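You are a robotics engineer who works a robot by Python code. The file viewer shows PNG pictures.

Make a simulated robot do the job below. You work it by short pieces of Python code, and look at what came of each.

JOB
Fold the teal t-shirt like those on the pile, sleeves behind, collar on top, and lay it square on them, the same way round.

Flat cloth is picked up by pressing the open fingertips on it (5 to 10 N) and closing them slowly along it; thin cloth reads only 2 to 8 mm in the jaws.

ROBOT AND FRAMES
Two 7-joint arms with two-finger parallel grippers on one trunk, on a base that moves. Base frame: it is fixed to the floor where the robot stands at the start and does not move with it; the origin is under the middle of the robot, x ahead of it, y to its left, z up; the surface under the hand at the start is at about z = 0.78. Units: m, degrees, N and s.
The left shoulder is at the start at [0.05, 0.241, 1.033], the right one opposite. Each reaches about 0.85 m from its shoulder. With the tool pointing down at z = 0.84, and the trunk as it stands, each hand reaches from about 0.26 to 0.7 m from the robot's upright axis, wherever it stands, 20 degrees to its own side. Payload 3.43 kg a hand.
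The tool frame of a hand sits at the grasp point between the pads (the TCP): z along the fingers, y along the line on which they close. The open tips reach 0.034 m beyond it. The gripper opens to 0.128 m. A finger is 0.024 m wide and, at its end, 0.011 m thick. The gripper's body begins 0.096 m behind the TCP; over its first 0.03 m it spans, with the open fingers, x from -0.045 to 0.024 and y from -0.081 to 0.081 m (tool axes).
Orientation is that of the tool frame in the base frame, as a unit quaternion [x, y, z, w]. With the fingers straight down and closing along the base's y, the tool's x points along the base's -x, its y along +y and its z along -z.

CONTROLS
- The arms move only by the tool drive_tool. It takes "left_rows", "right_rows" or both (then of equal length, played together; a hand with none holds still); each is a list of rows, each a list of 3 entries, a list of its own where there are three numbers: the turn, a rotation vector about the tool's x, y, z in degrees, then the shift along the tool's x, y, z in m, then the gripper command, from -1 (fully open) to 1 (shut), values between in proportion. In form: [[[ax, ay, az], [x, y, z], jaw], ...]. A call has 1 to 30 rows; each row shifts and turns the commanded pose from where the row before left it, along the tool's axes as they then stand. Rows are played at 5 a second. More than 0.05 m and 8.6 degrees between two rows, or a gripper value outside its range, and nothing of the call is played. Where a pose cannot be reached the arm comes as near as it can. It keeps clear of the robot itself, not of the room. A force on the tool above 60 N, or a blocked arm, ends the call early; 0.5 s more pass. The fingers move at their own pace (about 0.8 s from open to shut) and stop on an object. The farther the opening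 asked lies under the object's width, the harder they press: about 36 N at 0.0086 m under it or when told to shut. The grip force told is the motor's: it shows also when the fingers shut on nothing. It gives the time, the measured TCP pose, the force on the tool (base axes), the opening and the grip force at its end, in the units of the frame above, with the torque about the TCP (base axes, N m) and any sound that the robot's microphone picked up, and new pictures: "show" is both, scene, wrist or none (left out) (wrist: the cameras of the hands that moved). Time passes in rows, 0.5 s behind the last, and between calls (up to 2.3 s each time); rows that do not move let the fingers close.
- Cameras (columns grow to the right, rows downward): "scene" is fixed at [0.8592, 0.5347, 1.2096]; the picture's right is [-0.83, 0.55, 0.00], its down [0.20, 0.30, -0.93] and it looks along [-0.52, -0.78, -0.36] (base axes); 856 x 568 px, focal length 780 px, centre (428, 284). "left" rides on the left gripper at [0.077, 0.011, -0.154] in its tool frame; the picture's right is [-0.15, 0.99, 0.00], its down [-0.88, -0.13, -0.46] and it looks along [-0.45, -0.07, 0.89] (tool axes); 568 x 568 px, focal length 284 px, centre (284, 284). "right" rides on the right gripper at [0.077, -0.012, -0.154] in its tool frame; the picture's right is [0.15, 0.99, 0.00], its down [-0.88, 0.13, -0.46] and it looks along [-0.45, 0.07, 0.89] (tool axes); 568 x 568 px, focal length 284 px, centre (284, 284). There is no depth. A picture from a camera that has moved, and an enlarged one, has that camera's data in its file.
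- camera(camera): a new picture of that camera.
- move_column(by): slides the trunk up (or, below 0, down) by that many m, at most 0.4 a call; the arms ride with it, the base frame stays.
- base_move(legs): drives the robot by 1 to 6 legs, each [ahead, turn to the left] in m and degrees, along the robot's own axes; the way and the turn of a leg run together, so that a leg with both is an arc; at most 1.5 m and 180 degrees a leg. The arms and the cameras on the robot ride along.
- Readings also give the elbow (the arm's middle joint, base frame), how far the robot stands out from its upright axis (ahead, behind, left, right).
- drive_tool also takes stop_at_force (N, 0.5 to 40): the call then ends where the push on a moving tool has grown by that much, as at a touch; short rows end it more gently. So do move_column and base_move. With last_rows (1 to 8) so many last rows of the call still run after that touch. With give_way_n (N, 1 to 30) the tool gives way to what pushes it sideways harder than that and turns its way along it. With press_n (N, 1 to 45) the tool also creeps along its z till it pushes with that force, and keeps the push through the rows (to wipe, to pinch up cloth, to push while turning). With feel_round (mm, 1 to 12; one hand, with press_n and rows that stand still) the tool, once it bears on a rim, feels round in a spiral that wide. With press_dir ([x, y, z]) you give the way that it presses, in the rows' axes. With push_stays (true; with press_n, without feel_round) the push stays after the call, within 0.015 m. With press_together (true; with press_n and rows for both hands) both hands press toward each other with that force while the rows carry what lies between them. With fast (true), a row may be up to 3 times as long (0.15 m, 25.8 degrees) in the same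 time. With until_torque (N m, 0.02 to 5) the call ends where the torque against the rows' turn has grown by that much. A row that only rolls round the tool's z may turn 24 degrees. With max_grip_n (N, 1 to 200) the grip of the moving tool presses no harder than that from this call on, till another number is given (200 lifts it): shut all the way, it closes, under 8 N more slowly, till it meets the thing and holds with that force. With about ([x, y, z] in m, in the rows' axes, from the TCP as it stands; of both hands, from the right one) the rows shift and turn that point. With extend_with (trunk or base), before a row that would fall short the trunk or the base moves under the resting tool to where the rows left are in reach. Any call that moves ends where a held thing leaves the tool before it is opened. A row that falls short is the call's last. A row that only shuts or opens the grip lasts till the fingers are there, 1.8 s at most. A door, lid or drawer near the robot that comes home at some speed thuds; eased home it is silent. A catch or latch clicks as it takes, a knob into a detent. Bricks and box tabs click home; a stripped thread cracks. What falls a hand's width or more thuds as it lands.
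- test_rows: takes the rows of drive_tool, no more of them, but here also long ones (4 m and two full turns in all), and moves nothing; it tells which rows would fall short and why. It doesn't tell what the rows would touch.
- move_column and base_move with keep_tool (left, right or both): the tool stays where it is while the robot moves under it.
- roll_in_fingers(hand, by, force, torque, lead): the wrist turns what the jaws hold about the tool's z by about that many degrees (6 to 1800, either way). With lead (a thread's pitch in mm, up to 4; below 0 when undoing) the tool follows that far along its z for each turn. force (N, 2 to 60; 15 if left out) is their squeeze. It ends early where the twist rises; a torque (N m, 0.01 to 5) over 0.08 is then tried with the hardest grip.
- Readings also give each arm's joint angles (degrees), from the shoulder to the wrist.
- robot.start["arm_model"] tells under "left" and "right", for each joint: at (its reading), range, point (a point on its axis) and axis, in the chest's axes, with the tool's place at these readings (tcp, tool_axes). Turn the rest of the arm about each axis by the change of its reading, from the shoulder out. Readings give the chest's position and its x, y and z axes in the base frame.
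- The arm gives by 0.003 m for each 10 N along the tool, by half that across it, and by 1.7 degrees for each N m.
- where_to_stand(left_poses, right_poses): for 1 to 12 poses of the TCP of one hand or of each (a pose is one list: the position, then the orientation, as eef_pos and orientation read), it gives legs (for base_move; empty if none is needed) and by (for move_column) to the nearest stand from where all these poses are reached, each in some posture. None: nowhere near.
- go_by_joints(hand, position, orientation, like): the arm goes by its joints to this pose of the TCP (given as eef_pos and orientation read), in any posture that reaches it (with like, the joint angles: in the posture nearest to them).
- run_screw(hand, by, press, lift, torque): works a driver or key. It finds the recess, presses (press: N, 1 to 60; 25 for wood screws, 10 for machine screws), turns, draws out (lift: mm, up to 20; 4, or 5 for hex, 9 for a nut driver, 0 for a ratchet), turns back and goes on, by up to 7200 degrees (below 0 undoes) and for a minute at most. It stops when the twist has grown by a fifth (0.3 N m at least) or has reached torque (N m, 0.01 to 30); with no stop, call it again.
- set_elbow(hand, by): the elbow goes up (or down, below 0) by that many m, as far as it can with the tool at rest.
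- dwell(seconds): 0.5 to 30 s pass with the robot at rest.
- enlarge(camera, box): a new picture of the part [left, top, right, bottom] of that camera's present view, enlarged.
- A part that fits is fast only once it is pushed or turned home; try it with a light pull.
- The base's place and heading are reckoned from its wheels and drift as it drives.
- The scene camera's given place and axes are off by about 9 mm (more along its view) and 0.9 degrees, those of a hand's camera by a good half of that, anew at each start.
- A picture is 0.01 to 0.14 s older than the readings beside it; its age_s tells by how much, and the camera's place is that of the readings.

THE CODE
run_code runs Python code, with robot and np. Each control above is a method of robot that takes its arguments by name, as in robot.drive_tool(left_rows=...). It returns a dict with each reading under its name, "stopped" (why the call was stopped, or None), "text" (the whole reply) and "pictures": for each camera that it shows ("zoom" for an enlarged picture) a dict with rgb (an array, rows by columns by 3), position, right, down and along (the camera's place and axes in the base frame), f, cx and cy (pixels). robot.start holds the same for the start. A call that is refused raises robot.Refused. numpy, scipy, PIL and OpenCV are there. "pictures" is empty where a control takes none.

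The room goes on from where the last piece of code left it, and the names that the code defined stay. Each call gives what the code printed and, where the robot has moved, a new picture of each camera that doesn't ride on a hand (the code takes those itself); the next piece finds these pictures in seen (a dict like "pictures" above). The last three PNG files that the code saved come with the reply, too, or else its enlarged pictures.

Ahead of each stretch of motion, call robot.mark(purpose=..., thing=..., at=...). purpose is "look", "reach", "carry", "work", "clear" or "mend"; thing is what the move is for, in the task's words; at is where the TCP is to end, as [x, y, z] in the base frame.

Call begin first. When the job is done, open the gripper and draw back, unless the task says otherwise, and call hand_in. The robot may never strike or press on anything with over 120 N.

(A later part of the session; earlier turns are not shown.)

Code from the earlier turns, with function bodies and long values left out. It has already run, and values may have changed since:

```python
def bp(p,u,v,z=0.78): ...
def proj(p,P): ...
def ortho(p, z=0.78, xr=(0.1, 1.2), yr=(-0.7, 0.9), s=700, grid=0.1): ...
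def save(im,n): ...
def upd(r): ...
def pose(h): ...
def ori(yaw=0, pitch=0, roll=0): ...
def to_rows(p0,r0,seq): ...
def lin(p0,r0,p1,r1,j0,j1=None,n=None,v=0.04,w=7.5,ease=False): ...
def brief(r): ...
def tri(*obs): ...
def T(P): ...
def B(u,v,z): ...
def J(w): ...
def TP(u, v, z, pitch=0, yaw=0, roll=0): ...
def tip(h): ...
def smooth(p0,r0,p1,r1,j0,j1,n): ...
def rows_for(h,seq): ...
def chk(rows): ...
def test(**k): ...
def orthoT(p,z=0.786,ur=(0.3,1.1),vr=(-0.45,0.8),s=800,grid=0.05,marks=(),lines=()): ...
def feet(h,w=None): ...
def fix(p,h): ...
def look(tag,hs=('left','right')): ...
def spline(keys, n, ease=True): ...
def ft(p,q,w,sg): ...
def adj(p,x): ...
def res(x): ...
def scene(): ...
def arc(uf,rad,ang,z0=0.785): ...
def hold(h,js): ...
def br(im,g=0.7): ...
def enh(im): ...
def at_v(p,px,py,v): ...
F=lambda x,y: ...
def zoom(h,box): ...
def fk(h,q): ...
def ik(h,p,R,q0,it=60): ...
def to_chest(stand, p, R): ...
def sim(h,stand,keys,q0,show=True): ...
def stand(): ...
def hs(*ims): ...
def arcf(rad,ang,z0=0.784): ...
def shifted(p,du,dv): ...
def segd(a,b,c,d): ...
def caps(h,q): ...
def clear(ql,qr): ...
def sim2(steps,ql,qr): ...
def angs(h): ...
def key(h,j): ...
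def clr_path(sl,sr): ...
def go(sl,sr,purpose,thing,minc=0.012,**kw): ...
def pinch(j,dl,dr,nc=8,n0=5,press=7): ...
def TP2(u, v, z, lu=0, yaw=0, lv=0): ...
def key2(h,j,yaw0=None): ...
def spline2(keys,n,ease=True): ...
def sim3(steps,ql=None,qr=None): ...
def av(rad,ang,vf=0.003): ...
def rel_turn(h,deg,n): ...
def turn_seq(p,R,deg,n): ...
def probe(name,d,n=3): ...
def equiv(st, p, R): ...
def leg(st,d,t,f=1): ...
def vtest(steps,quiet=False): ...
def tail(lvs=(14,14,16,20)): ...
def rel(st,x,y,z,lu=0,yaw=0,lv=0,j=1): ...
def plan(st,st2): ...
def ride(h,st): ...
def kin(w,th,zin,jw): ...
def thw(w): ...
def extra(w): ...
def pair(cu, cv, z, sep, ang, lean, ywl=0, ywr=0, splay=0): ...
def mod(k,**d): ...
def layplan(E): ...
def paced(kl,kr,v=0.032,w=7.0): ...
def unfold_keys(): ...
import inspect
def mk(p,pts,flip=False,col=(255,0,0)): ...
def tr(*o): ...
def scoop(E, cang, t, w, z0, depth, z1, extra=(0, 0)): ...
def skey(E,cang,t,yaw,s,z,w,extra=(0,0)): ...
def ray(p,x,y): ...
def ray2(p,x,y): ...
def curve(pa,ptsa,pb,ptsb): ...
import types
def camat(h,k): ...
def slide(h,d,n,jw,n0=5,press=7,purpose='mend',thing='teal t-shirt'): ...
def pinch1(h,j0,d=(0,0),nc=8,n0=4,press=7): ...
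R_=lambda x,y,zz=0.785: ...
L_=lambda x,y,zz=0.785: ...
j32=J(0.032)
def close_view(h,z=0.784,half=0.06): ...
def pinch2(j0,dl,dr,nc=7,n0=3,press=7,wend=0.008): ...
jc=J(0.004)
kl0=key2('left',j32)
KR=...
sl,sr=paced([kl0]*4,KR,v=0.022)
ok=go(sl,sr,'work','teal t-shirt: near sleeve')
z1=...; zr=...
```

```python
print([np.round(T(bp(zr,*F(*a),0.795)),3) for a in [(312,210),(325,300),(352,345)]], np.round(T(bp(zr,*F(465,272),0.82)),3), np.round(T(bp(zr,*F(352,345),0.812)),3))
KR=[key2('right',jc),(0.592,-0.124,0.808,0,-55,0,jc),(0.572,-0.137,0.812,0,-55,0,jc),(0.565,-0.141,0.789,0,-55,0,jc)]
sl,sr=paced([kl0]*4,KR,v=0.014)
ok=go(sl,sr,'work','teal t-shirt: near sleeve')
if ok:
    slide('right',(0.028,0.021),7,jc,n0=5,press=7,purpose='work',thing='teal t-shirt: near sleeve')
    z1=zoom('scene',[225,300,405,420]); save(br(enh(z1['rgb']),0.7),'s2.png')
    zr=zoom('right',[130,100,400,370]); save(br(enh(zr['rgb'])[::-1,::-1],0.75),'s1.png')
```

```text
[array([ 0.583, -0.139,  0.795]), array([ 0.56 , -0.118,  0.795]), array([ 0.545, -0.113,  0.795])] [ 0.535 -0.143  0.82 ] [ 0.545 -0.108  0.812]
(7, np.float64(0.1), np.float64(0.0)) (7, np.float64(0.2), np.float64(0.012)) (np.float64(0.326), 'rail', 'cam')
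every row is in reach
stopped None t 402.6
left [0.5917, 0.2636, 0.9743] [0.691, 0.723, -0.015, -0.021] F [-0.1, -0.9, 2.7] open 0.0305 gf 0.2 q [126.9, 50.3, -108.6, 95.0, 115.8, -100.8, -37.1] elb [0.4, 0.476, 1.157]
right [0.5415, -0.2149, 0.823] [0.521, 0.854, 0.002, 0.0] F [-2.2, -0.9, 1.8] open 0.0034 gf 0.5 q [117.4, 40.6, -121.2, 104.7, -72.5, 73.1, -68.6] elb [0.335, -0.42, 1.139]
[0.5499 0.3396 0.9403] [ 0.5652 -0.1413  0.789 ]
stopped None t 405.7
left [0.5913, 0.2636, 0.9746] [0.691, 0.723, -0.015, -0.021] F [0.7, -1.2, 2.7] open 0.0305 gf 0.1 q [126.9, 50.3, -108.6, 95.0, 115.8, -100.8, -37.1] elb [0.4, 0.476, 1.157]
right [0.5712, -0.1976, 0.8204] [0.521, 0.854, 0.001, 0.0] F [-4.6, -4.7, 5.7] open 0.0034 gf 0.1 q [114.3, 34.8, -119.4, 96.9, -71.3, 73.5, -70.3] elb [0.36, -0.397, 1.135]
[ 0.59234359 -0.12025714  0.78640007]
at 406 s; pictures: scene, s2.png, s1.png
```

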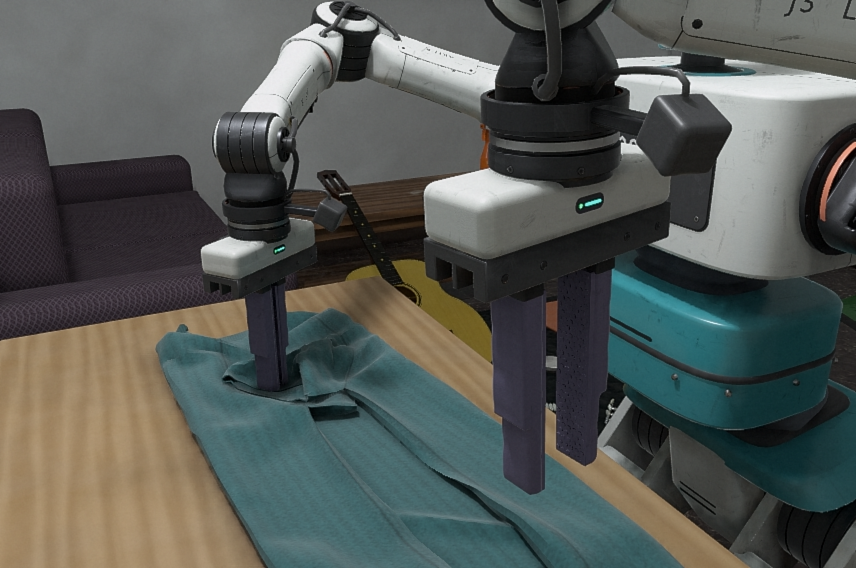

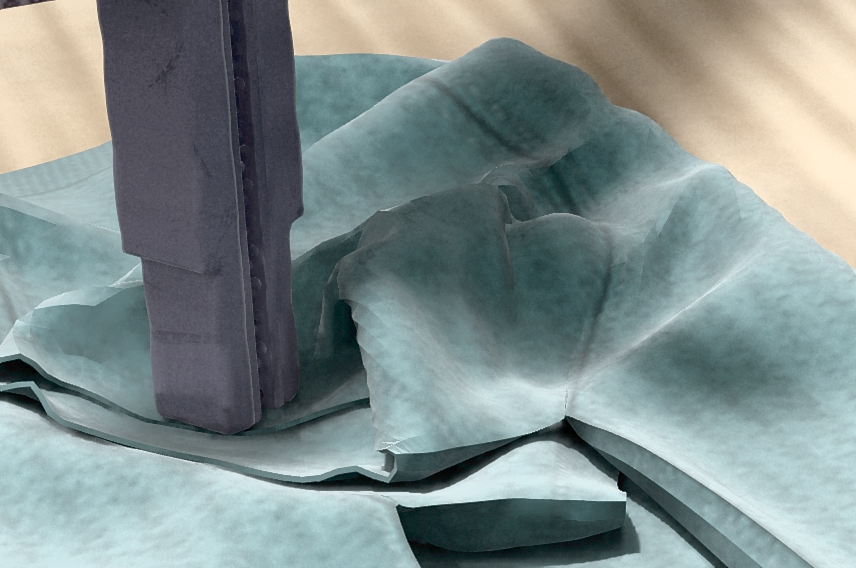

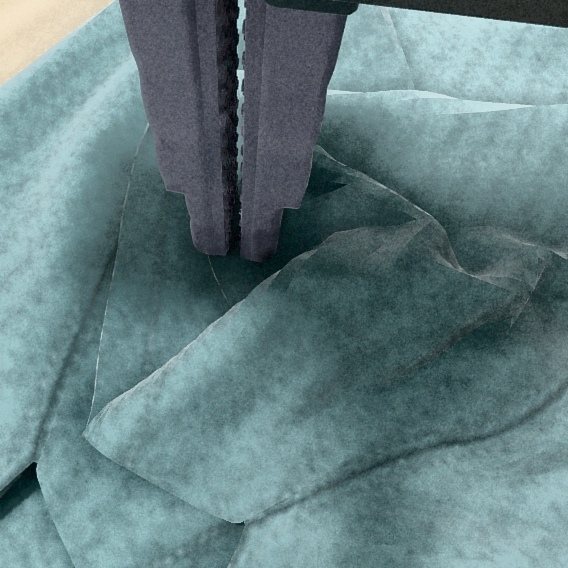

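```python
sc=scene(); rl=look('d8',('left',))
o3=orthoT(sc,z=0.792,ur=(0.3,0.75),vr=(-0.4,0.35),s=1300)
o1=orthoT(rl['left'],z=0.79,ur=(0.3,0.75),vr=(-0.4,0.45),s=1147)
a3=np.array(o3); a1=np.array(o1); w=min(a3.shape[1],a1.shape[1])
save(br(np.vstack([a3[:,:w],a1[:,:w]]),0.7),'s3.png')
```

```text
at 406 s; pictures: d8.png, s3.png
```

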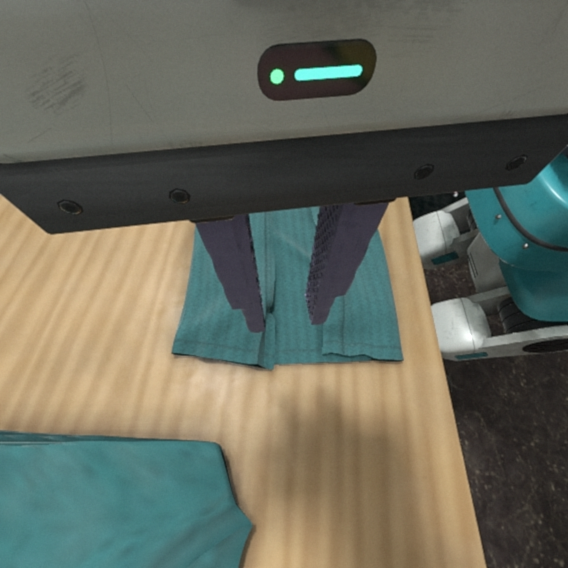

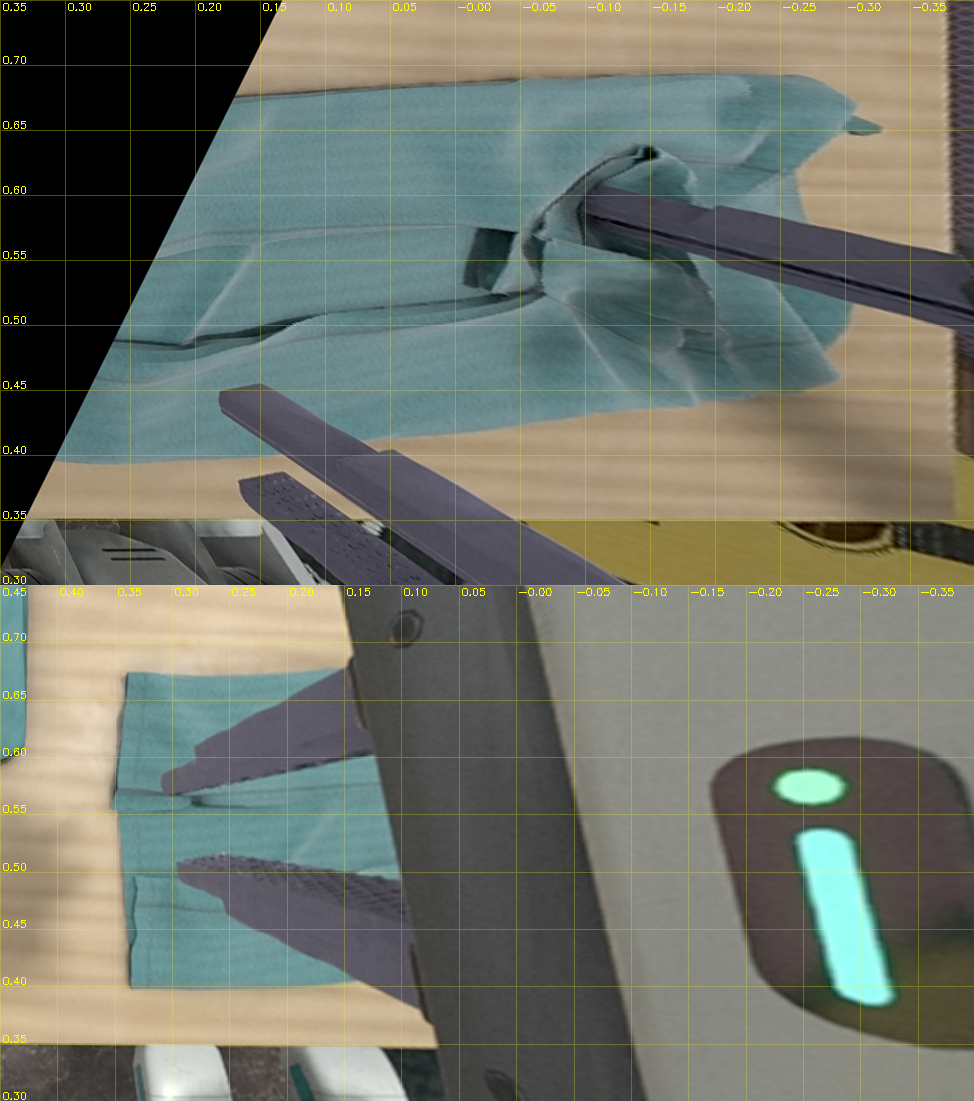

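```python
slide('right',(-0.028,-0.032),7,jc,n0=1,press=7,purpose='mend',thing='teal t-shirt')
KR=[key2('right',jc),(0.566,-0.150,0.83,0,-55,0,jc),(0.585,-0.165,0.885,0,-30,0,J(0.04))]
sl,sr=paced([kl0]*3,KR,v=0.022)
ok=go(sl,sr,'reach','teal t-shirt: near sleeve')
r=look('d9',('right',)); sc=scene()
z1=zoom('scene',[225,290,405,410]); save(br(enh(z1['rgb']),0.7),'s2.png')
zr=zoom('right',[150,80,400,330]); save(br(enh(zr['rgb'])[::-1,::-1],0.75),'s1.png')
```

```text
stopped None t 407.8
left [0.5915, 0.2639, 0.9745] [0.691, 0.723, -0.015, -0.021] F [-0.1, -1.4, 1.9] open 0.0305 gf 0.0 q [126.9, 50.3, -108.6, 95.0, 115.8, -100.8, -37.1] elb [0.4, 0.476, 1.157]
right [0.5413, -0.2245, 0.8204] [0.52, 0.854, 0.006, 0.002] F [1.7, -0.6, 6.5] open 0.0034 gf 0.0 q [116.7, 42.6, -120.7, 105.1, -73.9, 73.4, -69.5] elb [0.33, -0.428, 1.133]
[ 0.56652529 -0.15061873  0.78640272]
(7, np.float64(0.1), np.float64(0.0)) (7, np.float64(6.8), np.float64(0.021)) (np.float64(0.346), 'rail', 'cam')
every row is in reach
stopped None t 409.9
left [0.5909, 0.2641, 0.9742] [0.691, 0.723, -0.015, -0.021] F [0.9, -0.8, 1.9] open 0.0305 gf 0.0 q [126.9, 50.6, -108.6, 95.3, 115.7, -100.7, -37.0] elb [0.399, 0.477, 1.157]
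right [0.5574, -0.241, 0.9163] [0.323, 0.946, -0.004, -0.003] F [-1.0, -0.8, -1.9] open 0.0395 gf 0.1 q [122.0, 42.0, -113.0, 95.7, -66.8, 88.0, -101.2] elb [0.321, -0.424, 1.157]
[0.549  0.3399 0.9402] [ 0.5841 -0.1654  0.8823]
at 410 s; pictures: scene, d9.png, s2.png, s1.png
```

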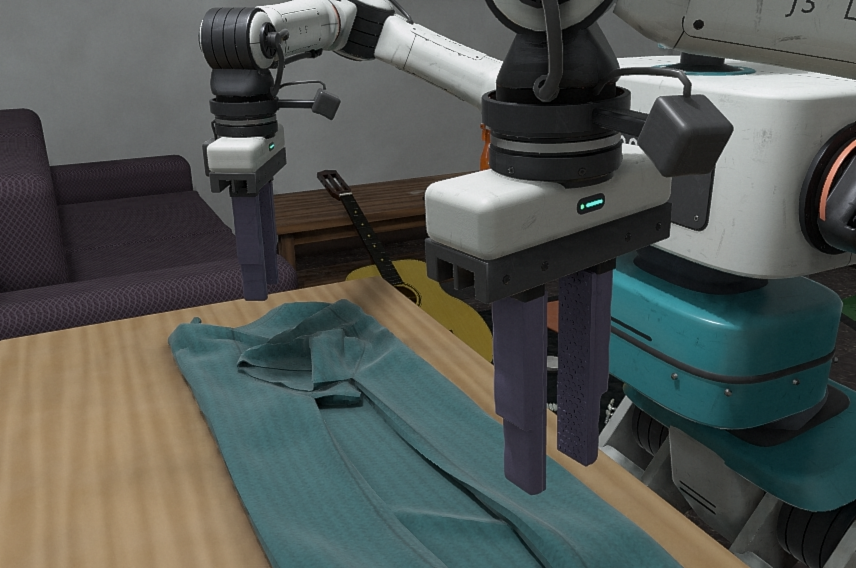

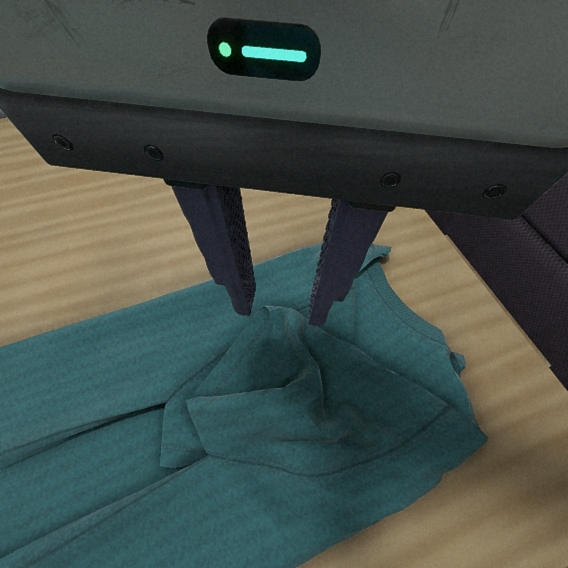

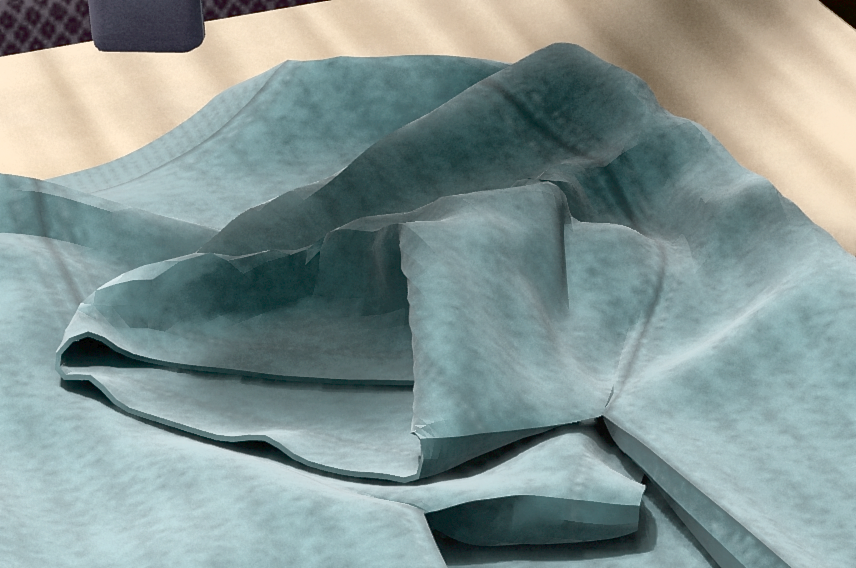

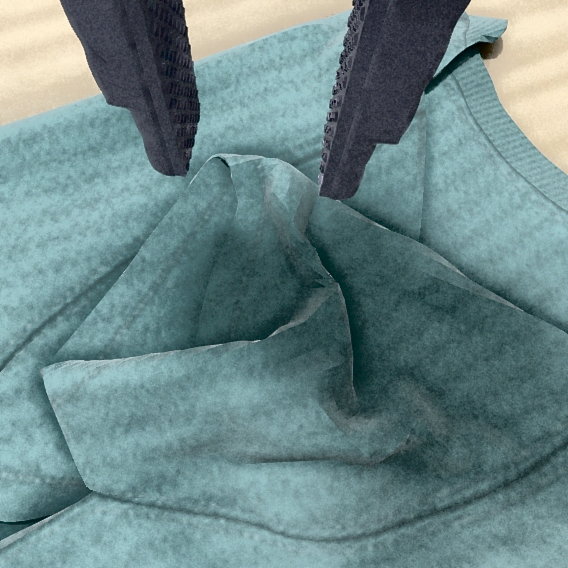

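```python
cz=stand()[3]
def seqA(ub,vb,h0,h1,vend=-0.07,lvend=30):
    s0=(ub,vb,h0,cz); s1=(ub,vb,h1,cz); sm=(ub,vb,(h0+h1)/2,cz)
    return [(s0,(0.652,0.33,0.92,0,-180,0,1),(0.42,0.32,0.92,0,0,0,1)),
            (s0,(0.652,0.33,0.785,0,-180,4,1),(0.42,0.325,0.785,0,0,4,1)),
            (s0,(0.652,0.42,0.98,0,-180,22,1),(0.42,0.42,0.98,0,0,22,1)),
            (s0,(0.652,0.20,1.05,10,-180,10,1),(0.42,0.20,1.05,0,0,10,1)),
            (sm,(0.652,0.20,1.05,10,-180,10,1),(0.42,0.20,1.05,0,0,10,1)),
            (s1,(0.652,0.12,1.03,10,-180,10,1),(0.42,0.12,1.03,0,0,10,1)),
            (s1,(0.66,vend,0.83,5,-180,lvend,1),(0.44,vend,0.83,0,0,lvend,1)),
            (s1,(0.66,vend-0.01,0.88,0,-135,0,1),(0.44,vend-0.01,0.88,0,-45,0,1)),
            (s1,(0.655,vend-0.01,0.79,-13,-135,13,1),(0.445,vend-0.01,0.79,13,-45,13,1))]
for p in [(0.11,0.20,0,-45),(0.11,0.25,-8,-45),(0.09,0.22,0,-45),(0.11,0.16,8,-45)]:
    print(p); 
    try: vtest(seqA(*p))
    except Exception as e: print('err',e)
```

```text
(0.11, 0.2, 0, -45)
(np.float64(-0.006), 'fore', 'rail') left hand would fall short: row 7, 8, 9 (row 7: joint 6 at its end (1 is at the shoulder); short by 0.021 m and 2.0 degrees; no clear p
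(0.11, 0.25, -8, -45)
(np.float64(0.015), 'fore', 'rail') left hand would fall short: row 7, 8, 9 (row 7: joint 6 at its end (1 is at the shoulder); short by 0.073 m and 5.0 degrees; no clear p
(0.09, 0.22, 0, -45)
(np.float64(-0.028), 'fore', 'rail') left hand would fall short: row 4, 7, 8, 9 (row 4: the arm would meet the robot's body; short by 0.053 m and 4.0 degrees; no clear post
(0.11, 0.16, 8, -45)
(np.float64(-0.045), 'fore', 'rail') left hand would fall short: row 4 (row 4: the arm would meet the robot's body; short by 0.034 m and 2.0 degrees; another posture of the || right hand would fall short: row 5, 6 (row 5: the arm would meet the robot's body; short by 0.116 m and 22.0 degrees; another posture o
at 410 s; pictures: scene
```

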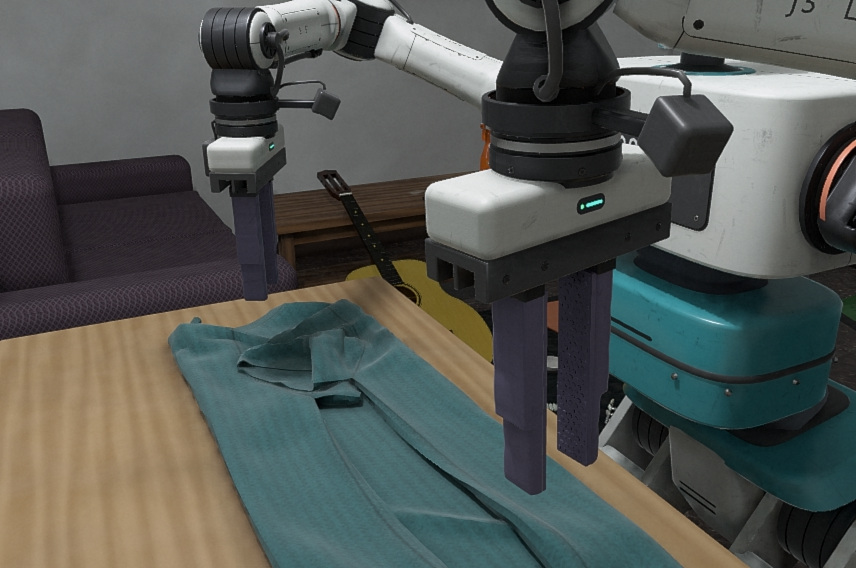

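```python
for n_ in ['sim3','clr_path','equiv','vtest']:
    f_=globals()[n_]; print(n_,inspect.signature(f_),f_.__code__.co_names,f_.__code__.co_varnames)
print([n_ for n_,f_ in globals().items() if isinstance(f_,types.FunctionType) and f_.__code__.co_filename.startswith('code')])
out=sim3(seqA(0.11,0.25,-8,-45)); print(out)
```

```text
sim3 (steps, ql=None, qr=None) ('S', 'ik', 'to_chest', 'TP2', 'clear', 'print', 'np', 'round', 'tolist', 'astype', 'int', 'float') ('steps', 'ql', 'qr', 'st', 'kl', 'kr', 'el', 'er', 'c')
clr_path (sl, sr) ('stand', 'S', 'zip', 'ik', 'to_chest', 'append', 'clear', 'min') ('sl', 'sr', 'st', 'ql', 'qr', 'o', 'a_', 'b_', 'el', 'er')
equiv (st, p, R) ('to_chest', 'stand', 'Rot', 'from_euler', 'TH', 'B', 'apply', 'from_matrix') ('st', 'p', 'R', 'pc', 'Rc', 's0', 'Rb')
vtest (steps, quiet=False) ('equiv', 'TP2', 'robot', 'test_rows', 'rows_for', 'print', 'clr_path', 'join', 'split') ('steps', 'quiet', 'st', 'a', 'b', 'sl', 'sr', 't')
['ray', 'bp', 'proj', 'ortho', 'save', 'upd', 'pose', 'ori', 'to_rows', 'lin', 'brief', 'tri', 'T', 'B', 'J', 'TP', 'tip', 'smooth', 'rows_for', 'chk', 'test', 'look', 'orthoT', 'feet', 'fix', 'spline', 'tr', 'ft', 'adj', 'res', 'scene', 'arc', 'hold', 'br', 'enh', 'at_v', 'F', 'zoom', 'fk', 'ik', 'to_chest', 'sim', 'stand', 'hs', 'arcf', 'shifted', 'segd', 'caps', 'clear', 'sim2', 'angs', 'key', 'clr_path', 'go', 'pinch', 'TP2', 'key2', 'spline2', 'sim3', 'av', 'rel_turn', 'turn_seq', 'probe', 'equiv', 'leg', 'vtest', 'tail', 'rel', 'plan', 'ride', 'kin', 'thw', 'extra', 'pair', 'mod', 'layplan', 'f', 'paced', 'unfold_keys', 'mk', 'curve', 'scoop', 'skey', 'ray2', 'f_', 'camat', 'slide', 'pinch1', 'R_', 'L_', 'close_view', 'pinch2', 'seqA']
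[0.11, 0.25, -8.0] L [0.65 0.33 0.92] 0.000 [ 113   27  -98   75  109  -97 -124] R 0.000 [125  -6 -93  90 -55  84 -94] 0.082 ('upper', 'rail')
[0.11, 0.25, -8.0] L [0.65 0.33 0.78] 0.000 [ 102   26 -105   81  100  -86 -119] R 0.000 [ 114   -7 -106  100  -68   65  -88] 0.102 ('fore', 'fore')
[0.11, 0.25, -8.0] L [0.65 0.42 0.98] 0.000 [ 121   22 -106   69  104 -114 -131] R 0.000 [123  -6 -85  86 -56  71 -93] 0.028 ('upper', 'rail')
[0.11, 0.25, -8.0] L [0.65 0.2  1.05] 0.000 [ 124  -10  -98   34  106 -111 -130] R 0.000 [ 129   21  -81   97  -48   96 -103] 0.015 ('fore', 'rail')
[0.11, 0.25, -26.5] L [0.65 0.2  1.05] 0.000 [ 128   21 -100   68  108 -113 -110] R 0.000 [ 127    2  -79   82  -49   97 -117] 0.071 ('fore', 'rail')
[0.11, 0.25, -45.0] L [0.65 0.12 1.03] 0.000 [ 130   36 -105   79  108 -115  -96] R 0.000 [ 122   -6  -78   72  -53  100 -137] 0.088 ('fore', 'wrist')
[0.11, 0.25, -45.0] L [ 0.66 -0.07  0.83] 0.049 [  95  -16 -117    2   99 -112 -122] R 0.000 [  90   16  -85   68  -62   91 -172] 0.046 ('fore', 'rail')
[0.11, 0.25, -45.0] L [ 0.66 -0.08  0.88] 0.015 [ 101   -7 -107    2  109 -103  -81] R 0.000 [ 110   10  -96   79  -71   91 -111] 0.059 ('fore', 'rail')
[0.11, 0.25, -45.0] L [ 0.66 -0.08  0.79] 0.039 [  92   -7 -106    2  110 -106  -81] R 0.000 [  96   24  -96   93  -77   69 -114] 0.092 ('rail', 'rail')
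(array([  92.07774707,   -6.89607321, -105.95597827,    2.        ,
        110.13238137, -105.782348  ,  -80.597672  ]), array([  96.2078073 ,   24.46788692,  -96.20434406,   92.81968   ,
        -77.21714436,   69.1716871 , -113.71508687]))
at 410 s; pictures: none, as the robot has not moved
```

```python
import io,contextlib
def ev(steps):
    b=io.StringIO()
    with contextlib.redirect_stdout(b): sim3(steps)
    import re
    es=[];cs=[];q2=[]
    for ln in b.getvalue().strip().split('\n'):
        m=re.search(r'L \[.*?\] ([\d.]+) \[(.*?)\] R ([\d.]+) \[(.*?)\] (-?[\d.]+)',ln)
        es.append(max(float(m[1]),float(m[3]))); cs.append(float(m[5])); q2.append(min(int(m[2].split()[1]),int(m[4].split()[1])))
    return es,cs,q2
def seqA(ub,vb,h0,h1,vt=0.20,vend=-0.07,lvend=25,za=0.99,d=0.0):
    s0=(ub,vb,h0,cz); s1=leg(s0,d,h1-h0); sm=leg(s0,d/2,(h1-h0)/2); sq=leg(s0,d/4,(h1-h0)/4)
    A_=((0.652,vt,za,6,-180,12,1),(0.42,vt,za,0,0,12,1))
    return [(s0,(0.652,0.33,0.90,0,-180,0,1),(0.42,0.32,0.90,0,0,0,1)),
            (s0,(0.652,0.33,0.785,0,-180,4,1),(0.42,0.325,0.785,0,0,4,1)),
            (s0,(0.652,0.42,0.97,0,-180,22,1),(0.42,0.42,0.97,0,0,22,1)),
            (s0,)+A_,(sq,)+A_,(sm,)+A_,(s1,)+A_,
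            (s1,(0.66,vend,0.83,5,-180,lvend,1),(0.44,vend,0.83,0,0,lvend,1)),
            (s1,(0.66,vend-0.01,0.86,0,-135,0,1),(0.44,vend-0.01,0.86,0,-45,0,1)),
            (s1,(0.655,vend-0.01,0.79,-13,-135,13,1),(0.445,vend-0.01,0.79,13,-45,13,1))]
for p in [(0.12,0.19,0,-45,0.22),(0.12,0.19,-5,-45,0.20),(0.12,0.21,-8,-45,0.20),(0.12,0.19,-5,-40,0.20),(0.12,0.17,0,-40,0.22),(0.12,0.17,0,-45,0.18)]:
    print(p,*ev(seqA(*p)),sep='\n   ')
```

```text
(0.12, 0.19, 0, -45, 0.22)
   [0.0, 0.0, 0.0, 0.0, 0.0, 0.0, 0.0, 0.0, 0.0, 0.0]
   [0.069, 0.084, 0.01, 0.035, 0.068, 0.088, 0.05, 0.084, 0.057, 0.117]
   [-10, -11, -9, -4, 8, -3, -23, -1, 5, 4]
(0.12, 0.19, -5, -45, 0.2)
   [0.0, 0.0, 0.0, 0.0, 0.0, 0.0, 0.0, 0.0, 0.0, 0.0]
   [0.065, 0.092, 0.012, 0.049, 0.076, 0.094, 0.062, 0.084, 0.057, 0.117]
   [-15, -15, -14, 1, 8, -2, -21, -1, 6, 4]
(0.12, 0.21, -8, -45, 0.2)
   [0.0, 0.0, 0.0, 0.0, 0.0, 0.0, 0.0, 0.003, 0.0, 0.009]
   [0.07, 0.1, 0.017, 0.057, 0.081, 0.097, 0.074, 0.052, 0.057, 0.097]
   [-14, -15, -13, 2, 9, 0, -18, -11, 8, -5]
(0.12, 0.19, -5, -40, 0.2)
   [0.0, 0.0, 0.0, 0.0, 0.0, 0.0, 0.0, 0.007, 0.041, 0.014]
   [0.065, 0.092, 0.012, 0.049, 0.073, 0.09, 0.073, 0.038, 0.052, 0.095]
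   [-15, -15, -14, 1, 9, 1, -16, -18, -10, -9]
(0.12, 0.17, 0, -40, 0.22)
   [0.0, 0.0, 0.0, 0.0, 0.0, 0.0, 0.0, 0.0, 0.0, 0.001]
   [0.062, 0.08, 0.004, 0.037, 0.064, 0.081, 0.05, 0.075, 0.057, 0.1]
   [-13, -14, -13, 0, 6, -4, -22, -6, 10, -6]
(0.12, 0.17, 0, -45, 0.18)
   [0.0, 0.0, 0.0, 0.0, 0.0, 0.0, 0.0, 0.0, 0.0, 0.0]
   [0.062, 0.08, 0.004, 0.031, 0.068, 0.091, 0.062, 0.092, 0.057, 0.117]
   [-13, -14, -13, -8, 11, 1, -21, 6, 4, 12]
at 410 s; pictures: none, as the robot has not moved
```

```python
from scipy.optimize import least_squares
def run_legs(st,legs):
    for d,t in legs: st=leg(st,d,t)
    return st
st=stand(); goal=(0.10,0.19,-3)
def resid(x):
    e=run_legs(st,[(x[0],-50),(x[1],20),(x[2],goal[2]-st[2]+30)])
    return [e[0]-goal[0],e[1]-goal[1],0.01*(x[0]-x[1])]
x=least_squares(resid,[-0.1,-0.1,0.2]).x; print(x)
legs=[(x[0],-50),(x[1],20),(x[2],goal[2]-st[2]+30)]
s=st
for l in legs:
    s=leg(s,*l); print(np.round(s,3),np.round(ride('left',s)[:3],2),np.round(ride('right',s)[:3],2))
def resid2(x):
    e=run_legs(st,[(0,-45),(x[0],0),(0,45),(x[1],goal[2]-st[2])]); return [e[0]-goal[0],e[1]-goal[1]]
print(least_squares(resid2,[-0.1,0.1]).x)
```

```text
[-0.23521302 -0.23521302  0.39493171]
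[ -0.095   0.151 -49.5     1.035] [ 0.4  -0.    0.94] [ 0.04 -0.35  0.88]
[ -0.276   0.3   -29.5     1.035] [0.24 0.33 0.94] [ 0.02 -0.13  0.88]
[ 0.1    0.19  -3.     1.035] [0.55 0.45 0.94] [ 0.56 -0.06  0.88]
[-0.19484459  0.12692292]
at 410 s; pictures: none, as the robot has not moved
```

```python
def resid2(x):
    e=run_legs(st,[(0,-52),(x[0],0),(0,goal[2]-st[2]+52),(x[1],0)]); return [e[0]-goal[0],e[1]-goal[1]]
x=least_squares(resid2,[-0.1,0.1]).x; print(x)
legs=[[0,-51],[float(x[0]),0],[0,float(goal[2]-st[2]+51)],[float(x[1]),0]]
k=ride('right',goal+(cz,))
robot.mark(purpose='reach',thing='teal t-shirt: hem corners',at=[float(v_) for v_ in B(*k[:3])])
r=upd(robot.base_move(legs=legs)); brief(r); print(stand(),tip('left'),tip('right'))
r=look('e1'); sc=scene()
o2=orthoT(r['right'],z=0.79,ur=(0.3,0.75),vr=(-0.42,0.1),s=1100)
o1=orthoT(r['left'],z=0.786,ur=(0.3,0.75),vr=(0.05,0.6),s=1100)
save(br(hs(np.array(o1),np.array(o2)),0.7),'s3.png')
```

```text
[-0.17755838  0.09856778]
stopped None t 416.8
left [0.6049, 0.3783, 0.9736] [0.707, 0.706, -0.015, -0.022] F [-0.1, 0.1, 2.3] open 0.0305 gf 0.1 q [126.7, 50.6, -108.4, 95.4, 115.7, -100.8, -36.9] elb [0.424, 0.601, 1.157]
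right [0.5487, -0.1243, 0.9165] [0.344, 0.939, -0.005, -0.005] F [0.2, -1.5, 0.6] open 0.0395 gf 0.0 q [121.8, 41.8, -112.8, 95.3, -66.7, 88.4, -101.4] elb [0.305, -0.295, 1.157]
(np.float64(0.0984), np.float64(0.1925), -2.3, np.float64(1.0353)) [0.54774552 0.45507835 0.93964826] [ 0.55991385 -0.0508972   0.8825034 ]
at 417 s; pictures: scene, e1.png, s3.png
```

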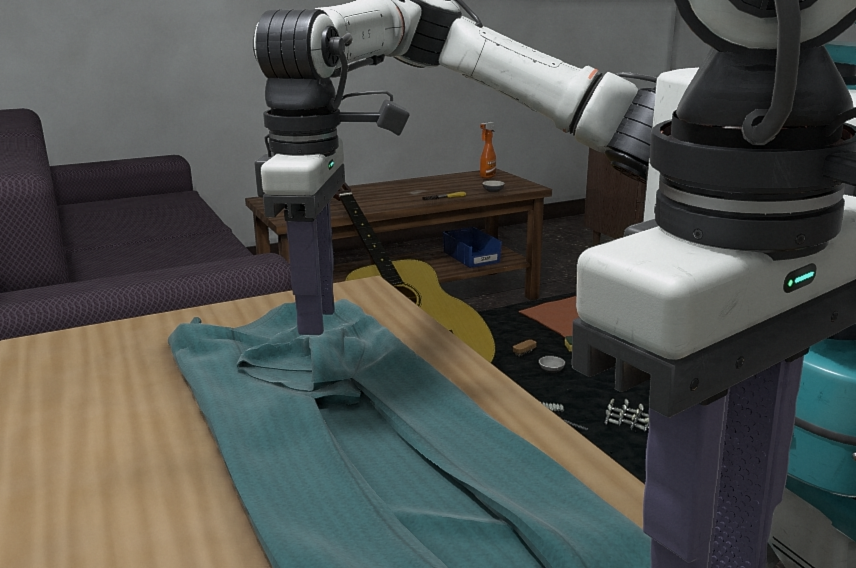

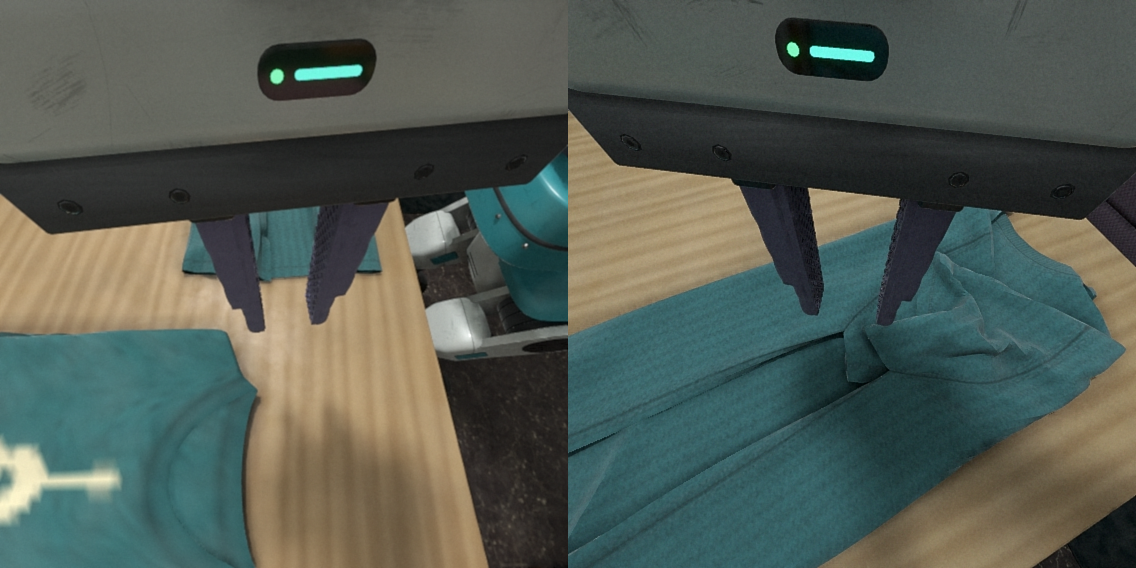

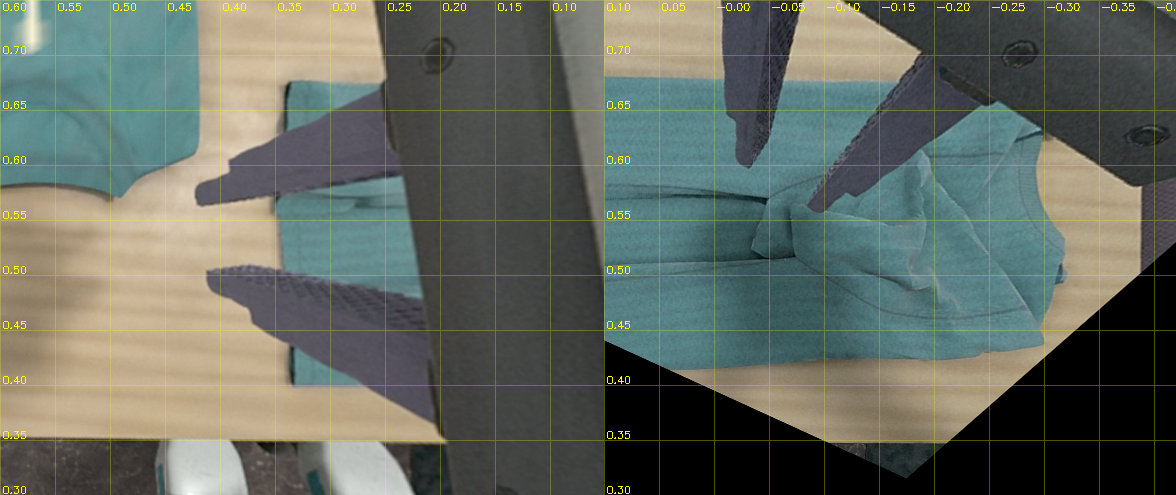

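```python
j36=J(0.036)
KL=[key2('left',j32),(0.62,0.39,0.90,2,-135,-3,j36),(0.650,0.33,0.845,1,-175,-6,j36),(0.652,0.323,0.812,0,-180,-7,j36)]
KR=[key2('right',J(0.04)),(0.47,0.15,0.89,0,-15,0,j36),(0.425,0.30,0.85,0,0,-4,j36),(0.422,0.320,0.812,0,0,-6,j36)]
sl,sr=paced(KL,KR,v=0.032,w=7.5)
ok=go(sl,sr,'reach','teal t-shirt: hem corners')
if ok: save(hs(close_view('left'),close_view('right')),'s1.png')
```

```text
(15, np.float64(7.4), np.float64(0.025)) (15, np.float64(3.1), np.float64(0.032)) (np.float64(0.069), 'fore', 'fore')
every row is in reach
stopped None t 421.1
left [0.6897, 0.238, 0.8463] [0.996, -0.064, -0.004, 0.063] F [-0.3, -2.0, 3.6] open 0.0365 gf 0.1 q [101.9, 31.2, -100.8, 77.4, 105.8, -82.5, -132.9] elb [0.505, 0.502, 1.088]
right [0.4615, 0.2651, 0.8462] [0.067, 0.996, -0.053, -0.003] F [-0.2, -2.9, 3.0] open 0.0365 gf 0.1 q [104.5, -17.4, -94.1, 80.4, -74.6, 90.3, -85.7] elb [0.427, -0.007, 1.106]
[0.6522 0.3228 0.8126] [0.4224 0.3202 0.8124]
at 421 s; pictures: scene, s1.png
```

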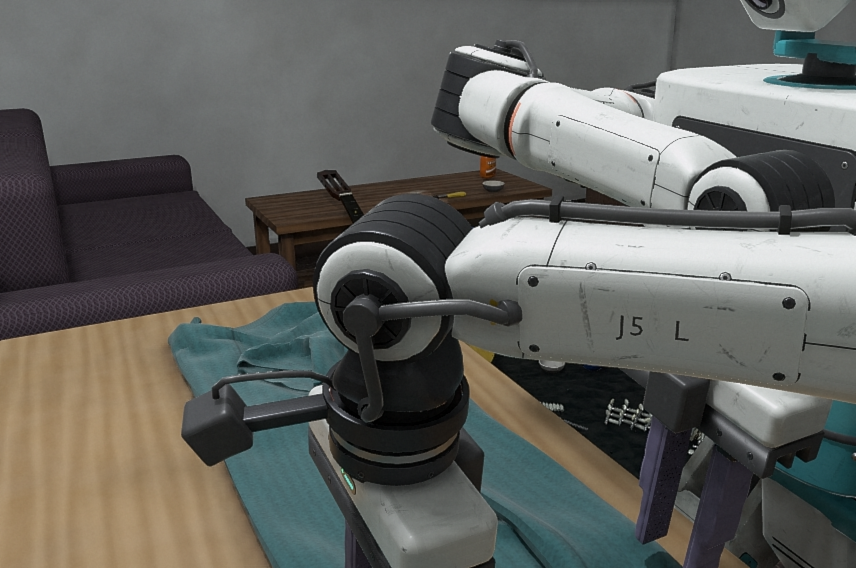

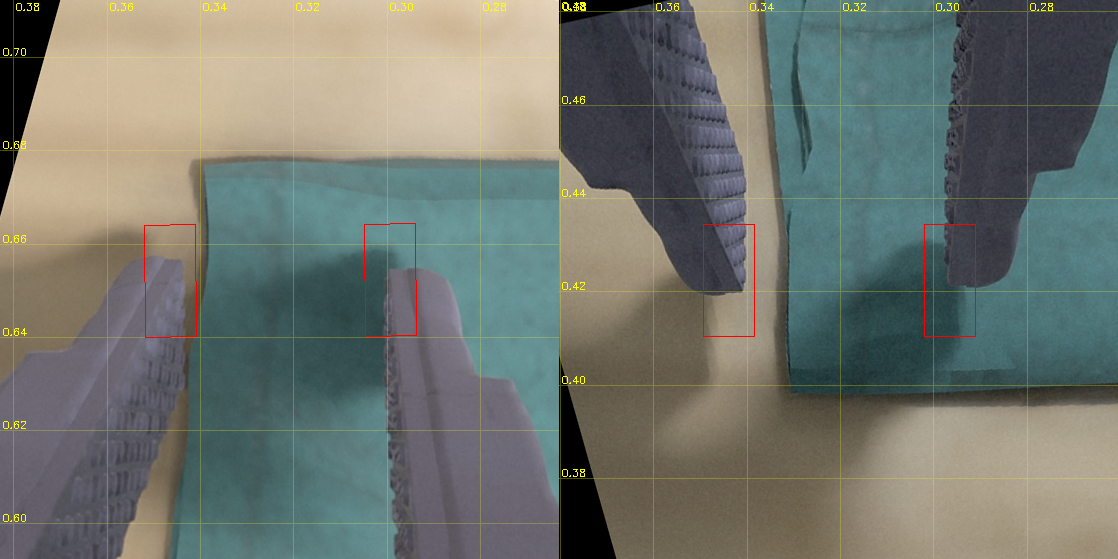

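```python
sl=spline2([key2('left',j36),(0.659,0.326,0.788,0,-180,-7,j36)],3); sr=spline2([key2('right',j36),(0.417,0.317,0.788,0,0,-6,j36)],3)
ok=go(sl,sr,'reach','teal t-shirt: hem corners')
if ok:
    pinch2(j36,(0,-0.006),(0,-0.006),nc=8,n0=3,press=7)
    tl,tr_=tip('left'),tip('right')
    sl=spline2([key2('left',1),(tl[0],tl[1]+0.008,0.835,0,-180,-2,1)],5); sr=spline2([key2('right',1),(tr_[0],tr_[1]+0.008,0.835,0,0,-1,1)],5)
    ok=go(sl,sr,'work','teal t-shirt: half fold')
    zl=zoom('left',[185,130,385,330]); zr=zoom('right',[185,130,385,330]); save(hs(br(enh(zl['rgb'])[::-1,::-1],0.7),br(enh(zr['rgb'])[::-1,::-1],0.7)),'s1.png')
```

```text
(3, np.float64(0.1), np.float64(0.01)) (3, np.float64(0.1), np.float64(0.01)) (np.float64(0.071), 'fore', 'fore')
every row is in reach
stopped None t 422.2
left [0.6961, 0.2402, 0.8223] [0.996, -0.069, -0.002, 0.059] F [-0.1, -0.3, 3.6] open 0.0365 gf 0.2 q [99.3, 30.8, -101.3, 76.2, 103.9, -80.6, -134.2] elb [0.508, 0.499, 1.076]
right [0.4555, 0.2621, 0.822] [0.068, 0.996, -0.053, -0.002] F [0.6, -1.3, 3.4] open 0.0365 gf 0.1 q [102.4, -17.0, -96.4, 82.9, -76.4, 87.8, -84.0] elb [0.43, -0.01, 1.095]
[0.6583 0.3261 0.7885] [0.4169 0.3164 0.7882]
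stopped None t 428.3
left [0.6948, 0.2329, 0.8151] [0.996, -0.07, -0.001, 0.061] F [-1.5, -1.6, 7.2] open 0.0029 gf 26.2 q [98.2, 30.1, -100.9, 76.1, 103.1, -79.8, -133.7] elb [0.51, 0.495, 1.071]
right [0.4544, 0.2563, 0.8171] [0.066, 0.997, -0.051, -0.002] F [0.5, -0.8, 6.7] open 0.0035 gf 36.1 q [101.9, -15.7, -96.9, 84.6, -77.0, 87.0, -83.7] elb [0.432, -0.016, 1.093]
[0.65808476 0.31861072 0.78135293] [0.41660576 0.31068268 0.78327697]
(5, np.float64(89.2), np.float64(0.013)) (5, np.float64(1.2), np.float64(0.013)) (np.float64(-0.059), 'wrist', 'rail')
left hand would fall short: row 1, 2, 3 (row 1: joint 7 at its end (1 is at the shoulder); short by 0.002 m and 15.0 degrees; another posture of the arm reaches the last pose; with extend_with the robot looks for a place from which the rows are in reach)
NOT MOVED
at 428 s; pictures: scene, s1.png
```

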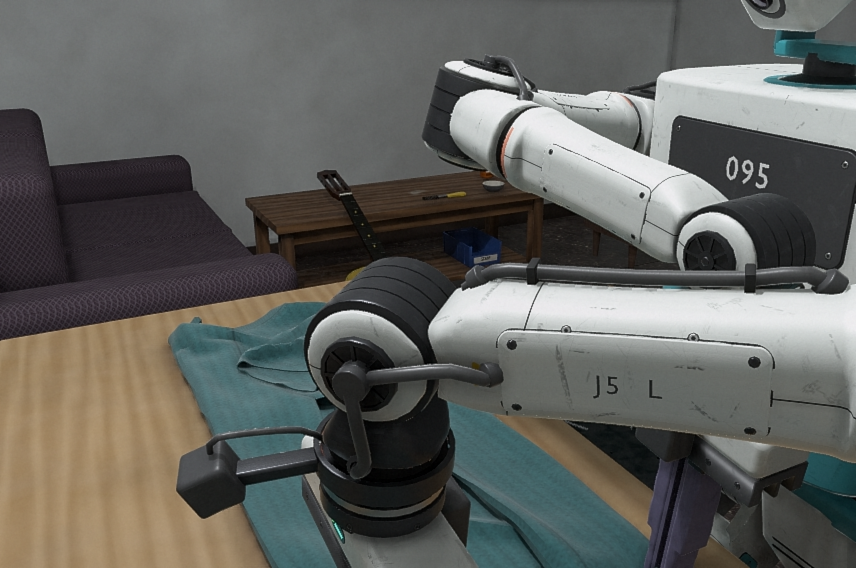

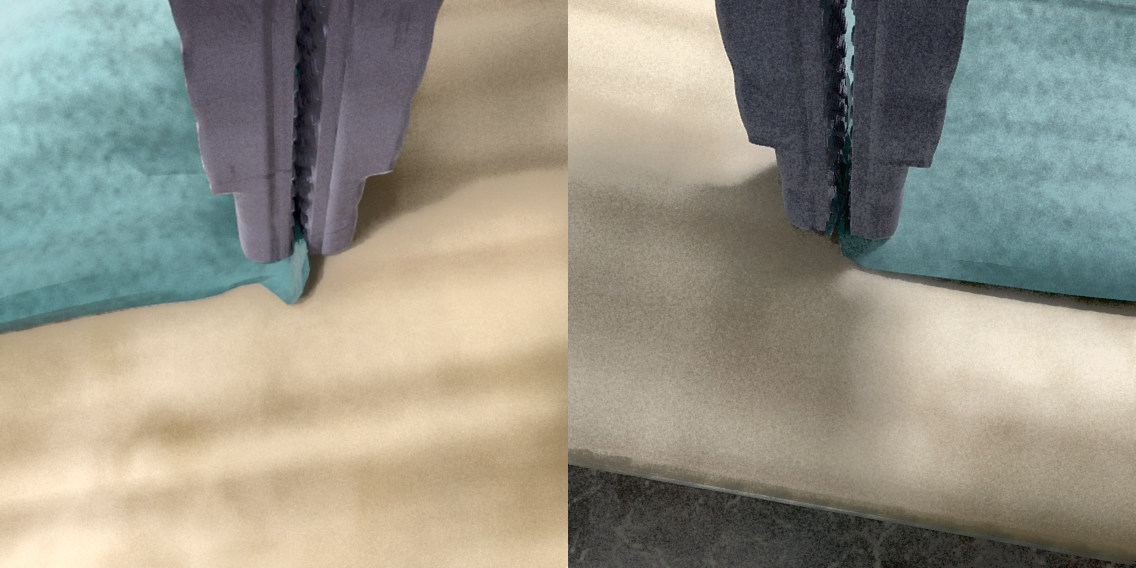

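```python
kL=lambda j=1: key2('left',j,-180)
KL=[kL(),(0.658,0.335,0.84,0,-180,2,1),(0.658,0.365,0.91,2,-180,12,1),(0.658,0.385,0.965,4,-180,20,1)]
KR=[key2('right',1),(0.418,0.329,0.84,0,0,2,1),(0.419,0.362,0.91,0,0,14,1),(0.42,0.385,0.965,0,0,22,1)]
sl,sr=paced(KL,KR,v=0.018)
ok=go(sl,sr,'work','teal t-shirt: half fold')
if ok:
    r=look('e2'); sc=scene()
```

```text
(12, np.float64(2.6), np.float64(0.017)) (12, np.float64(2.9), np.float64(0.017)) (np.float64(0.021), 'fore', 'rail')
every row is in reach
stopped None t 431.2
left [0.7005, 0.2837, 0.9948] [0.982, -0.064, 0.042, -0.174] F [-0.3, -2.5, 2.3] open 0.0028 gf 25.7 q [119.6, 17.8, -107.4, 65.5, 101.4, -107.2, -136.3] elb [0.488, 0.437, 1.179]
right [0.4659, 0.3131, 0.9933] [0.067, 0.979, 0.191, 0.009] F [0.2, -2.4, -1.3] open 0.0034 gf 36.2 q [108.9, -6.4, -75.5, 86.5, -73.1, 80.8, -84.8] elb [0.424, -0.065, 1.14]
[0.6588 0.3857 0.963 ] [0.4202 0.3847 0.9618]
at 431 s; pictures: scene, e2.png
```

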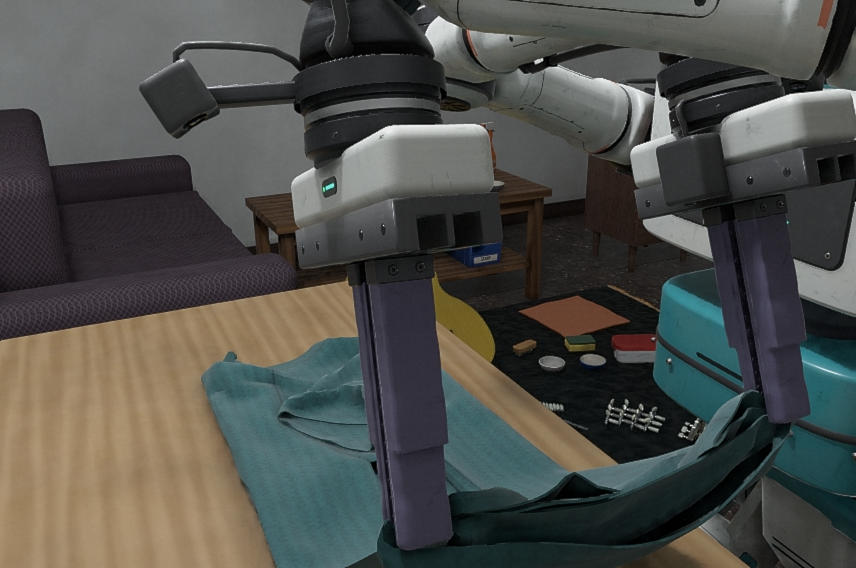

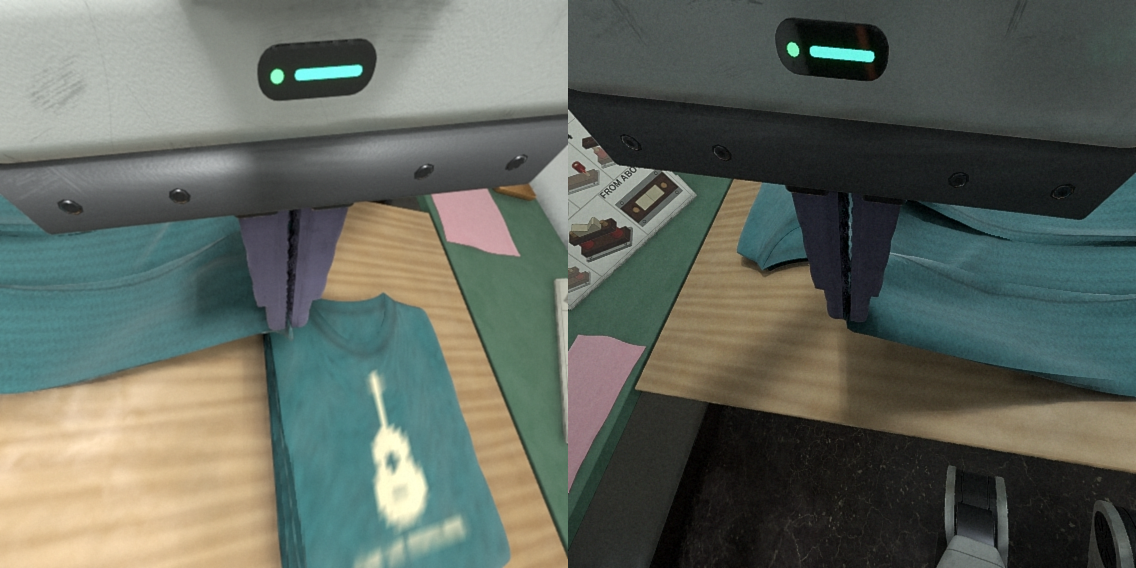

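```python
def at_z(x,y,zz,p=None): return np.round(T(bp(p or sc,x,y,zz)),3)
z1=zoom('scene',[185,325,385,458]); save(br(enh(z1['rgb']),0.7),'s2.png')
print('N collar tip now',at_z(231,353,0.80),'before',at_z(196,319,0.80))
print('N corner now',at_z(202,378,0.80),'before',at_z(168,341,0.80))
print('F collar now',at_z(327,338,0.805),'before',at_z(286,303,0.805))
```

```text
N collar tip now [ 0.617 -0.194  0.8  ] before [ 0.634 -0.315  0.8  ]
N corner now [ 0.66  -0.145  0.8  ] before [ 0.677 -0.262  0.8  ]
F collar now [ 0.506 -0.174  0.805] before [ 0.517 -0.305  0.805]
at 431 s; pictures: s2.png
```

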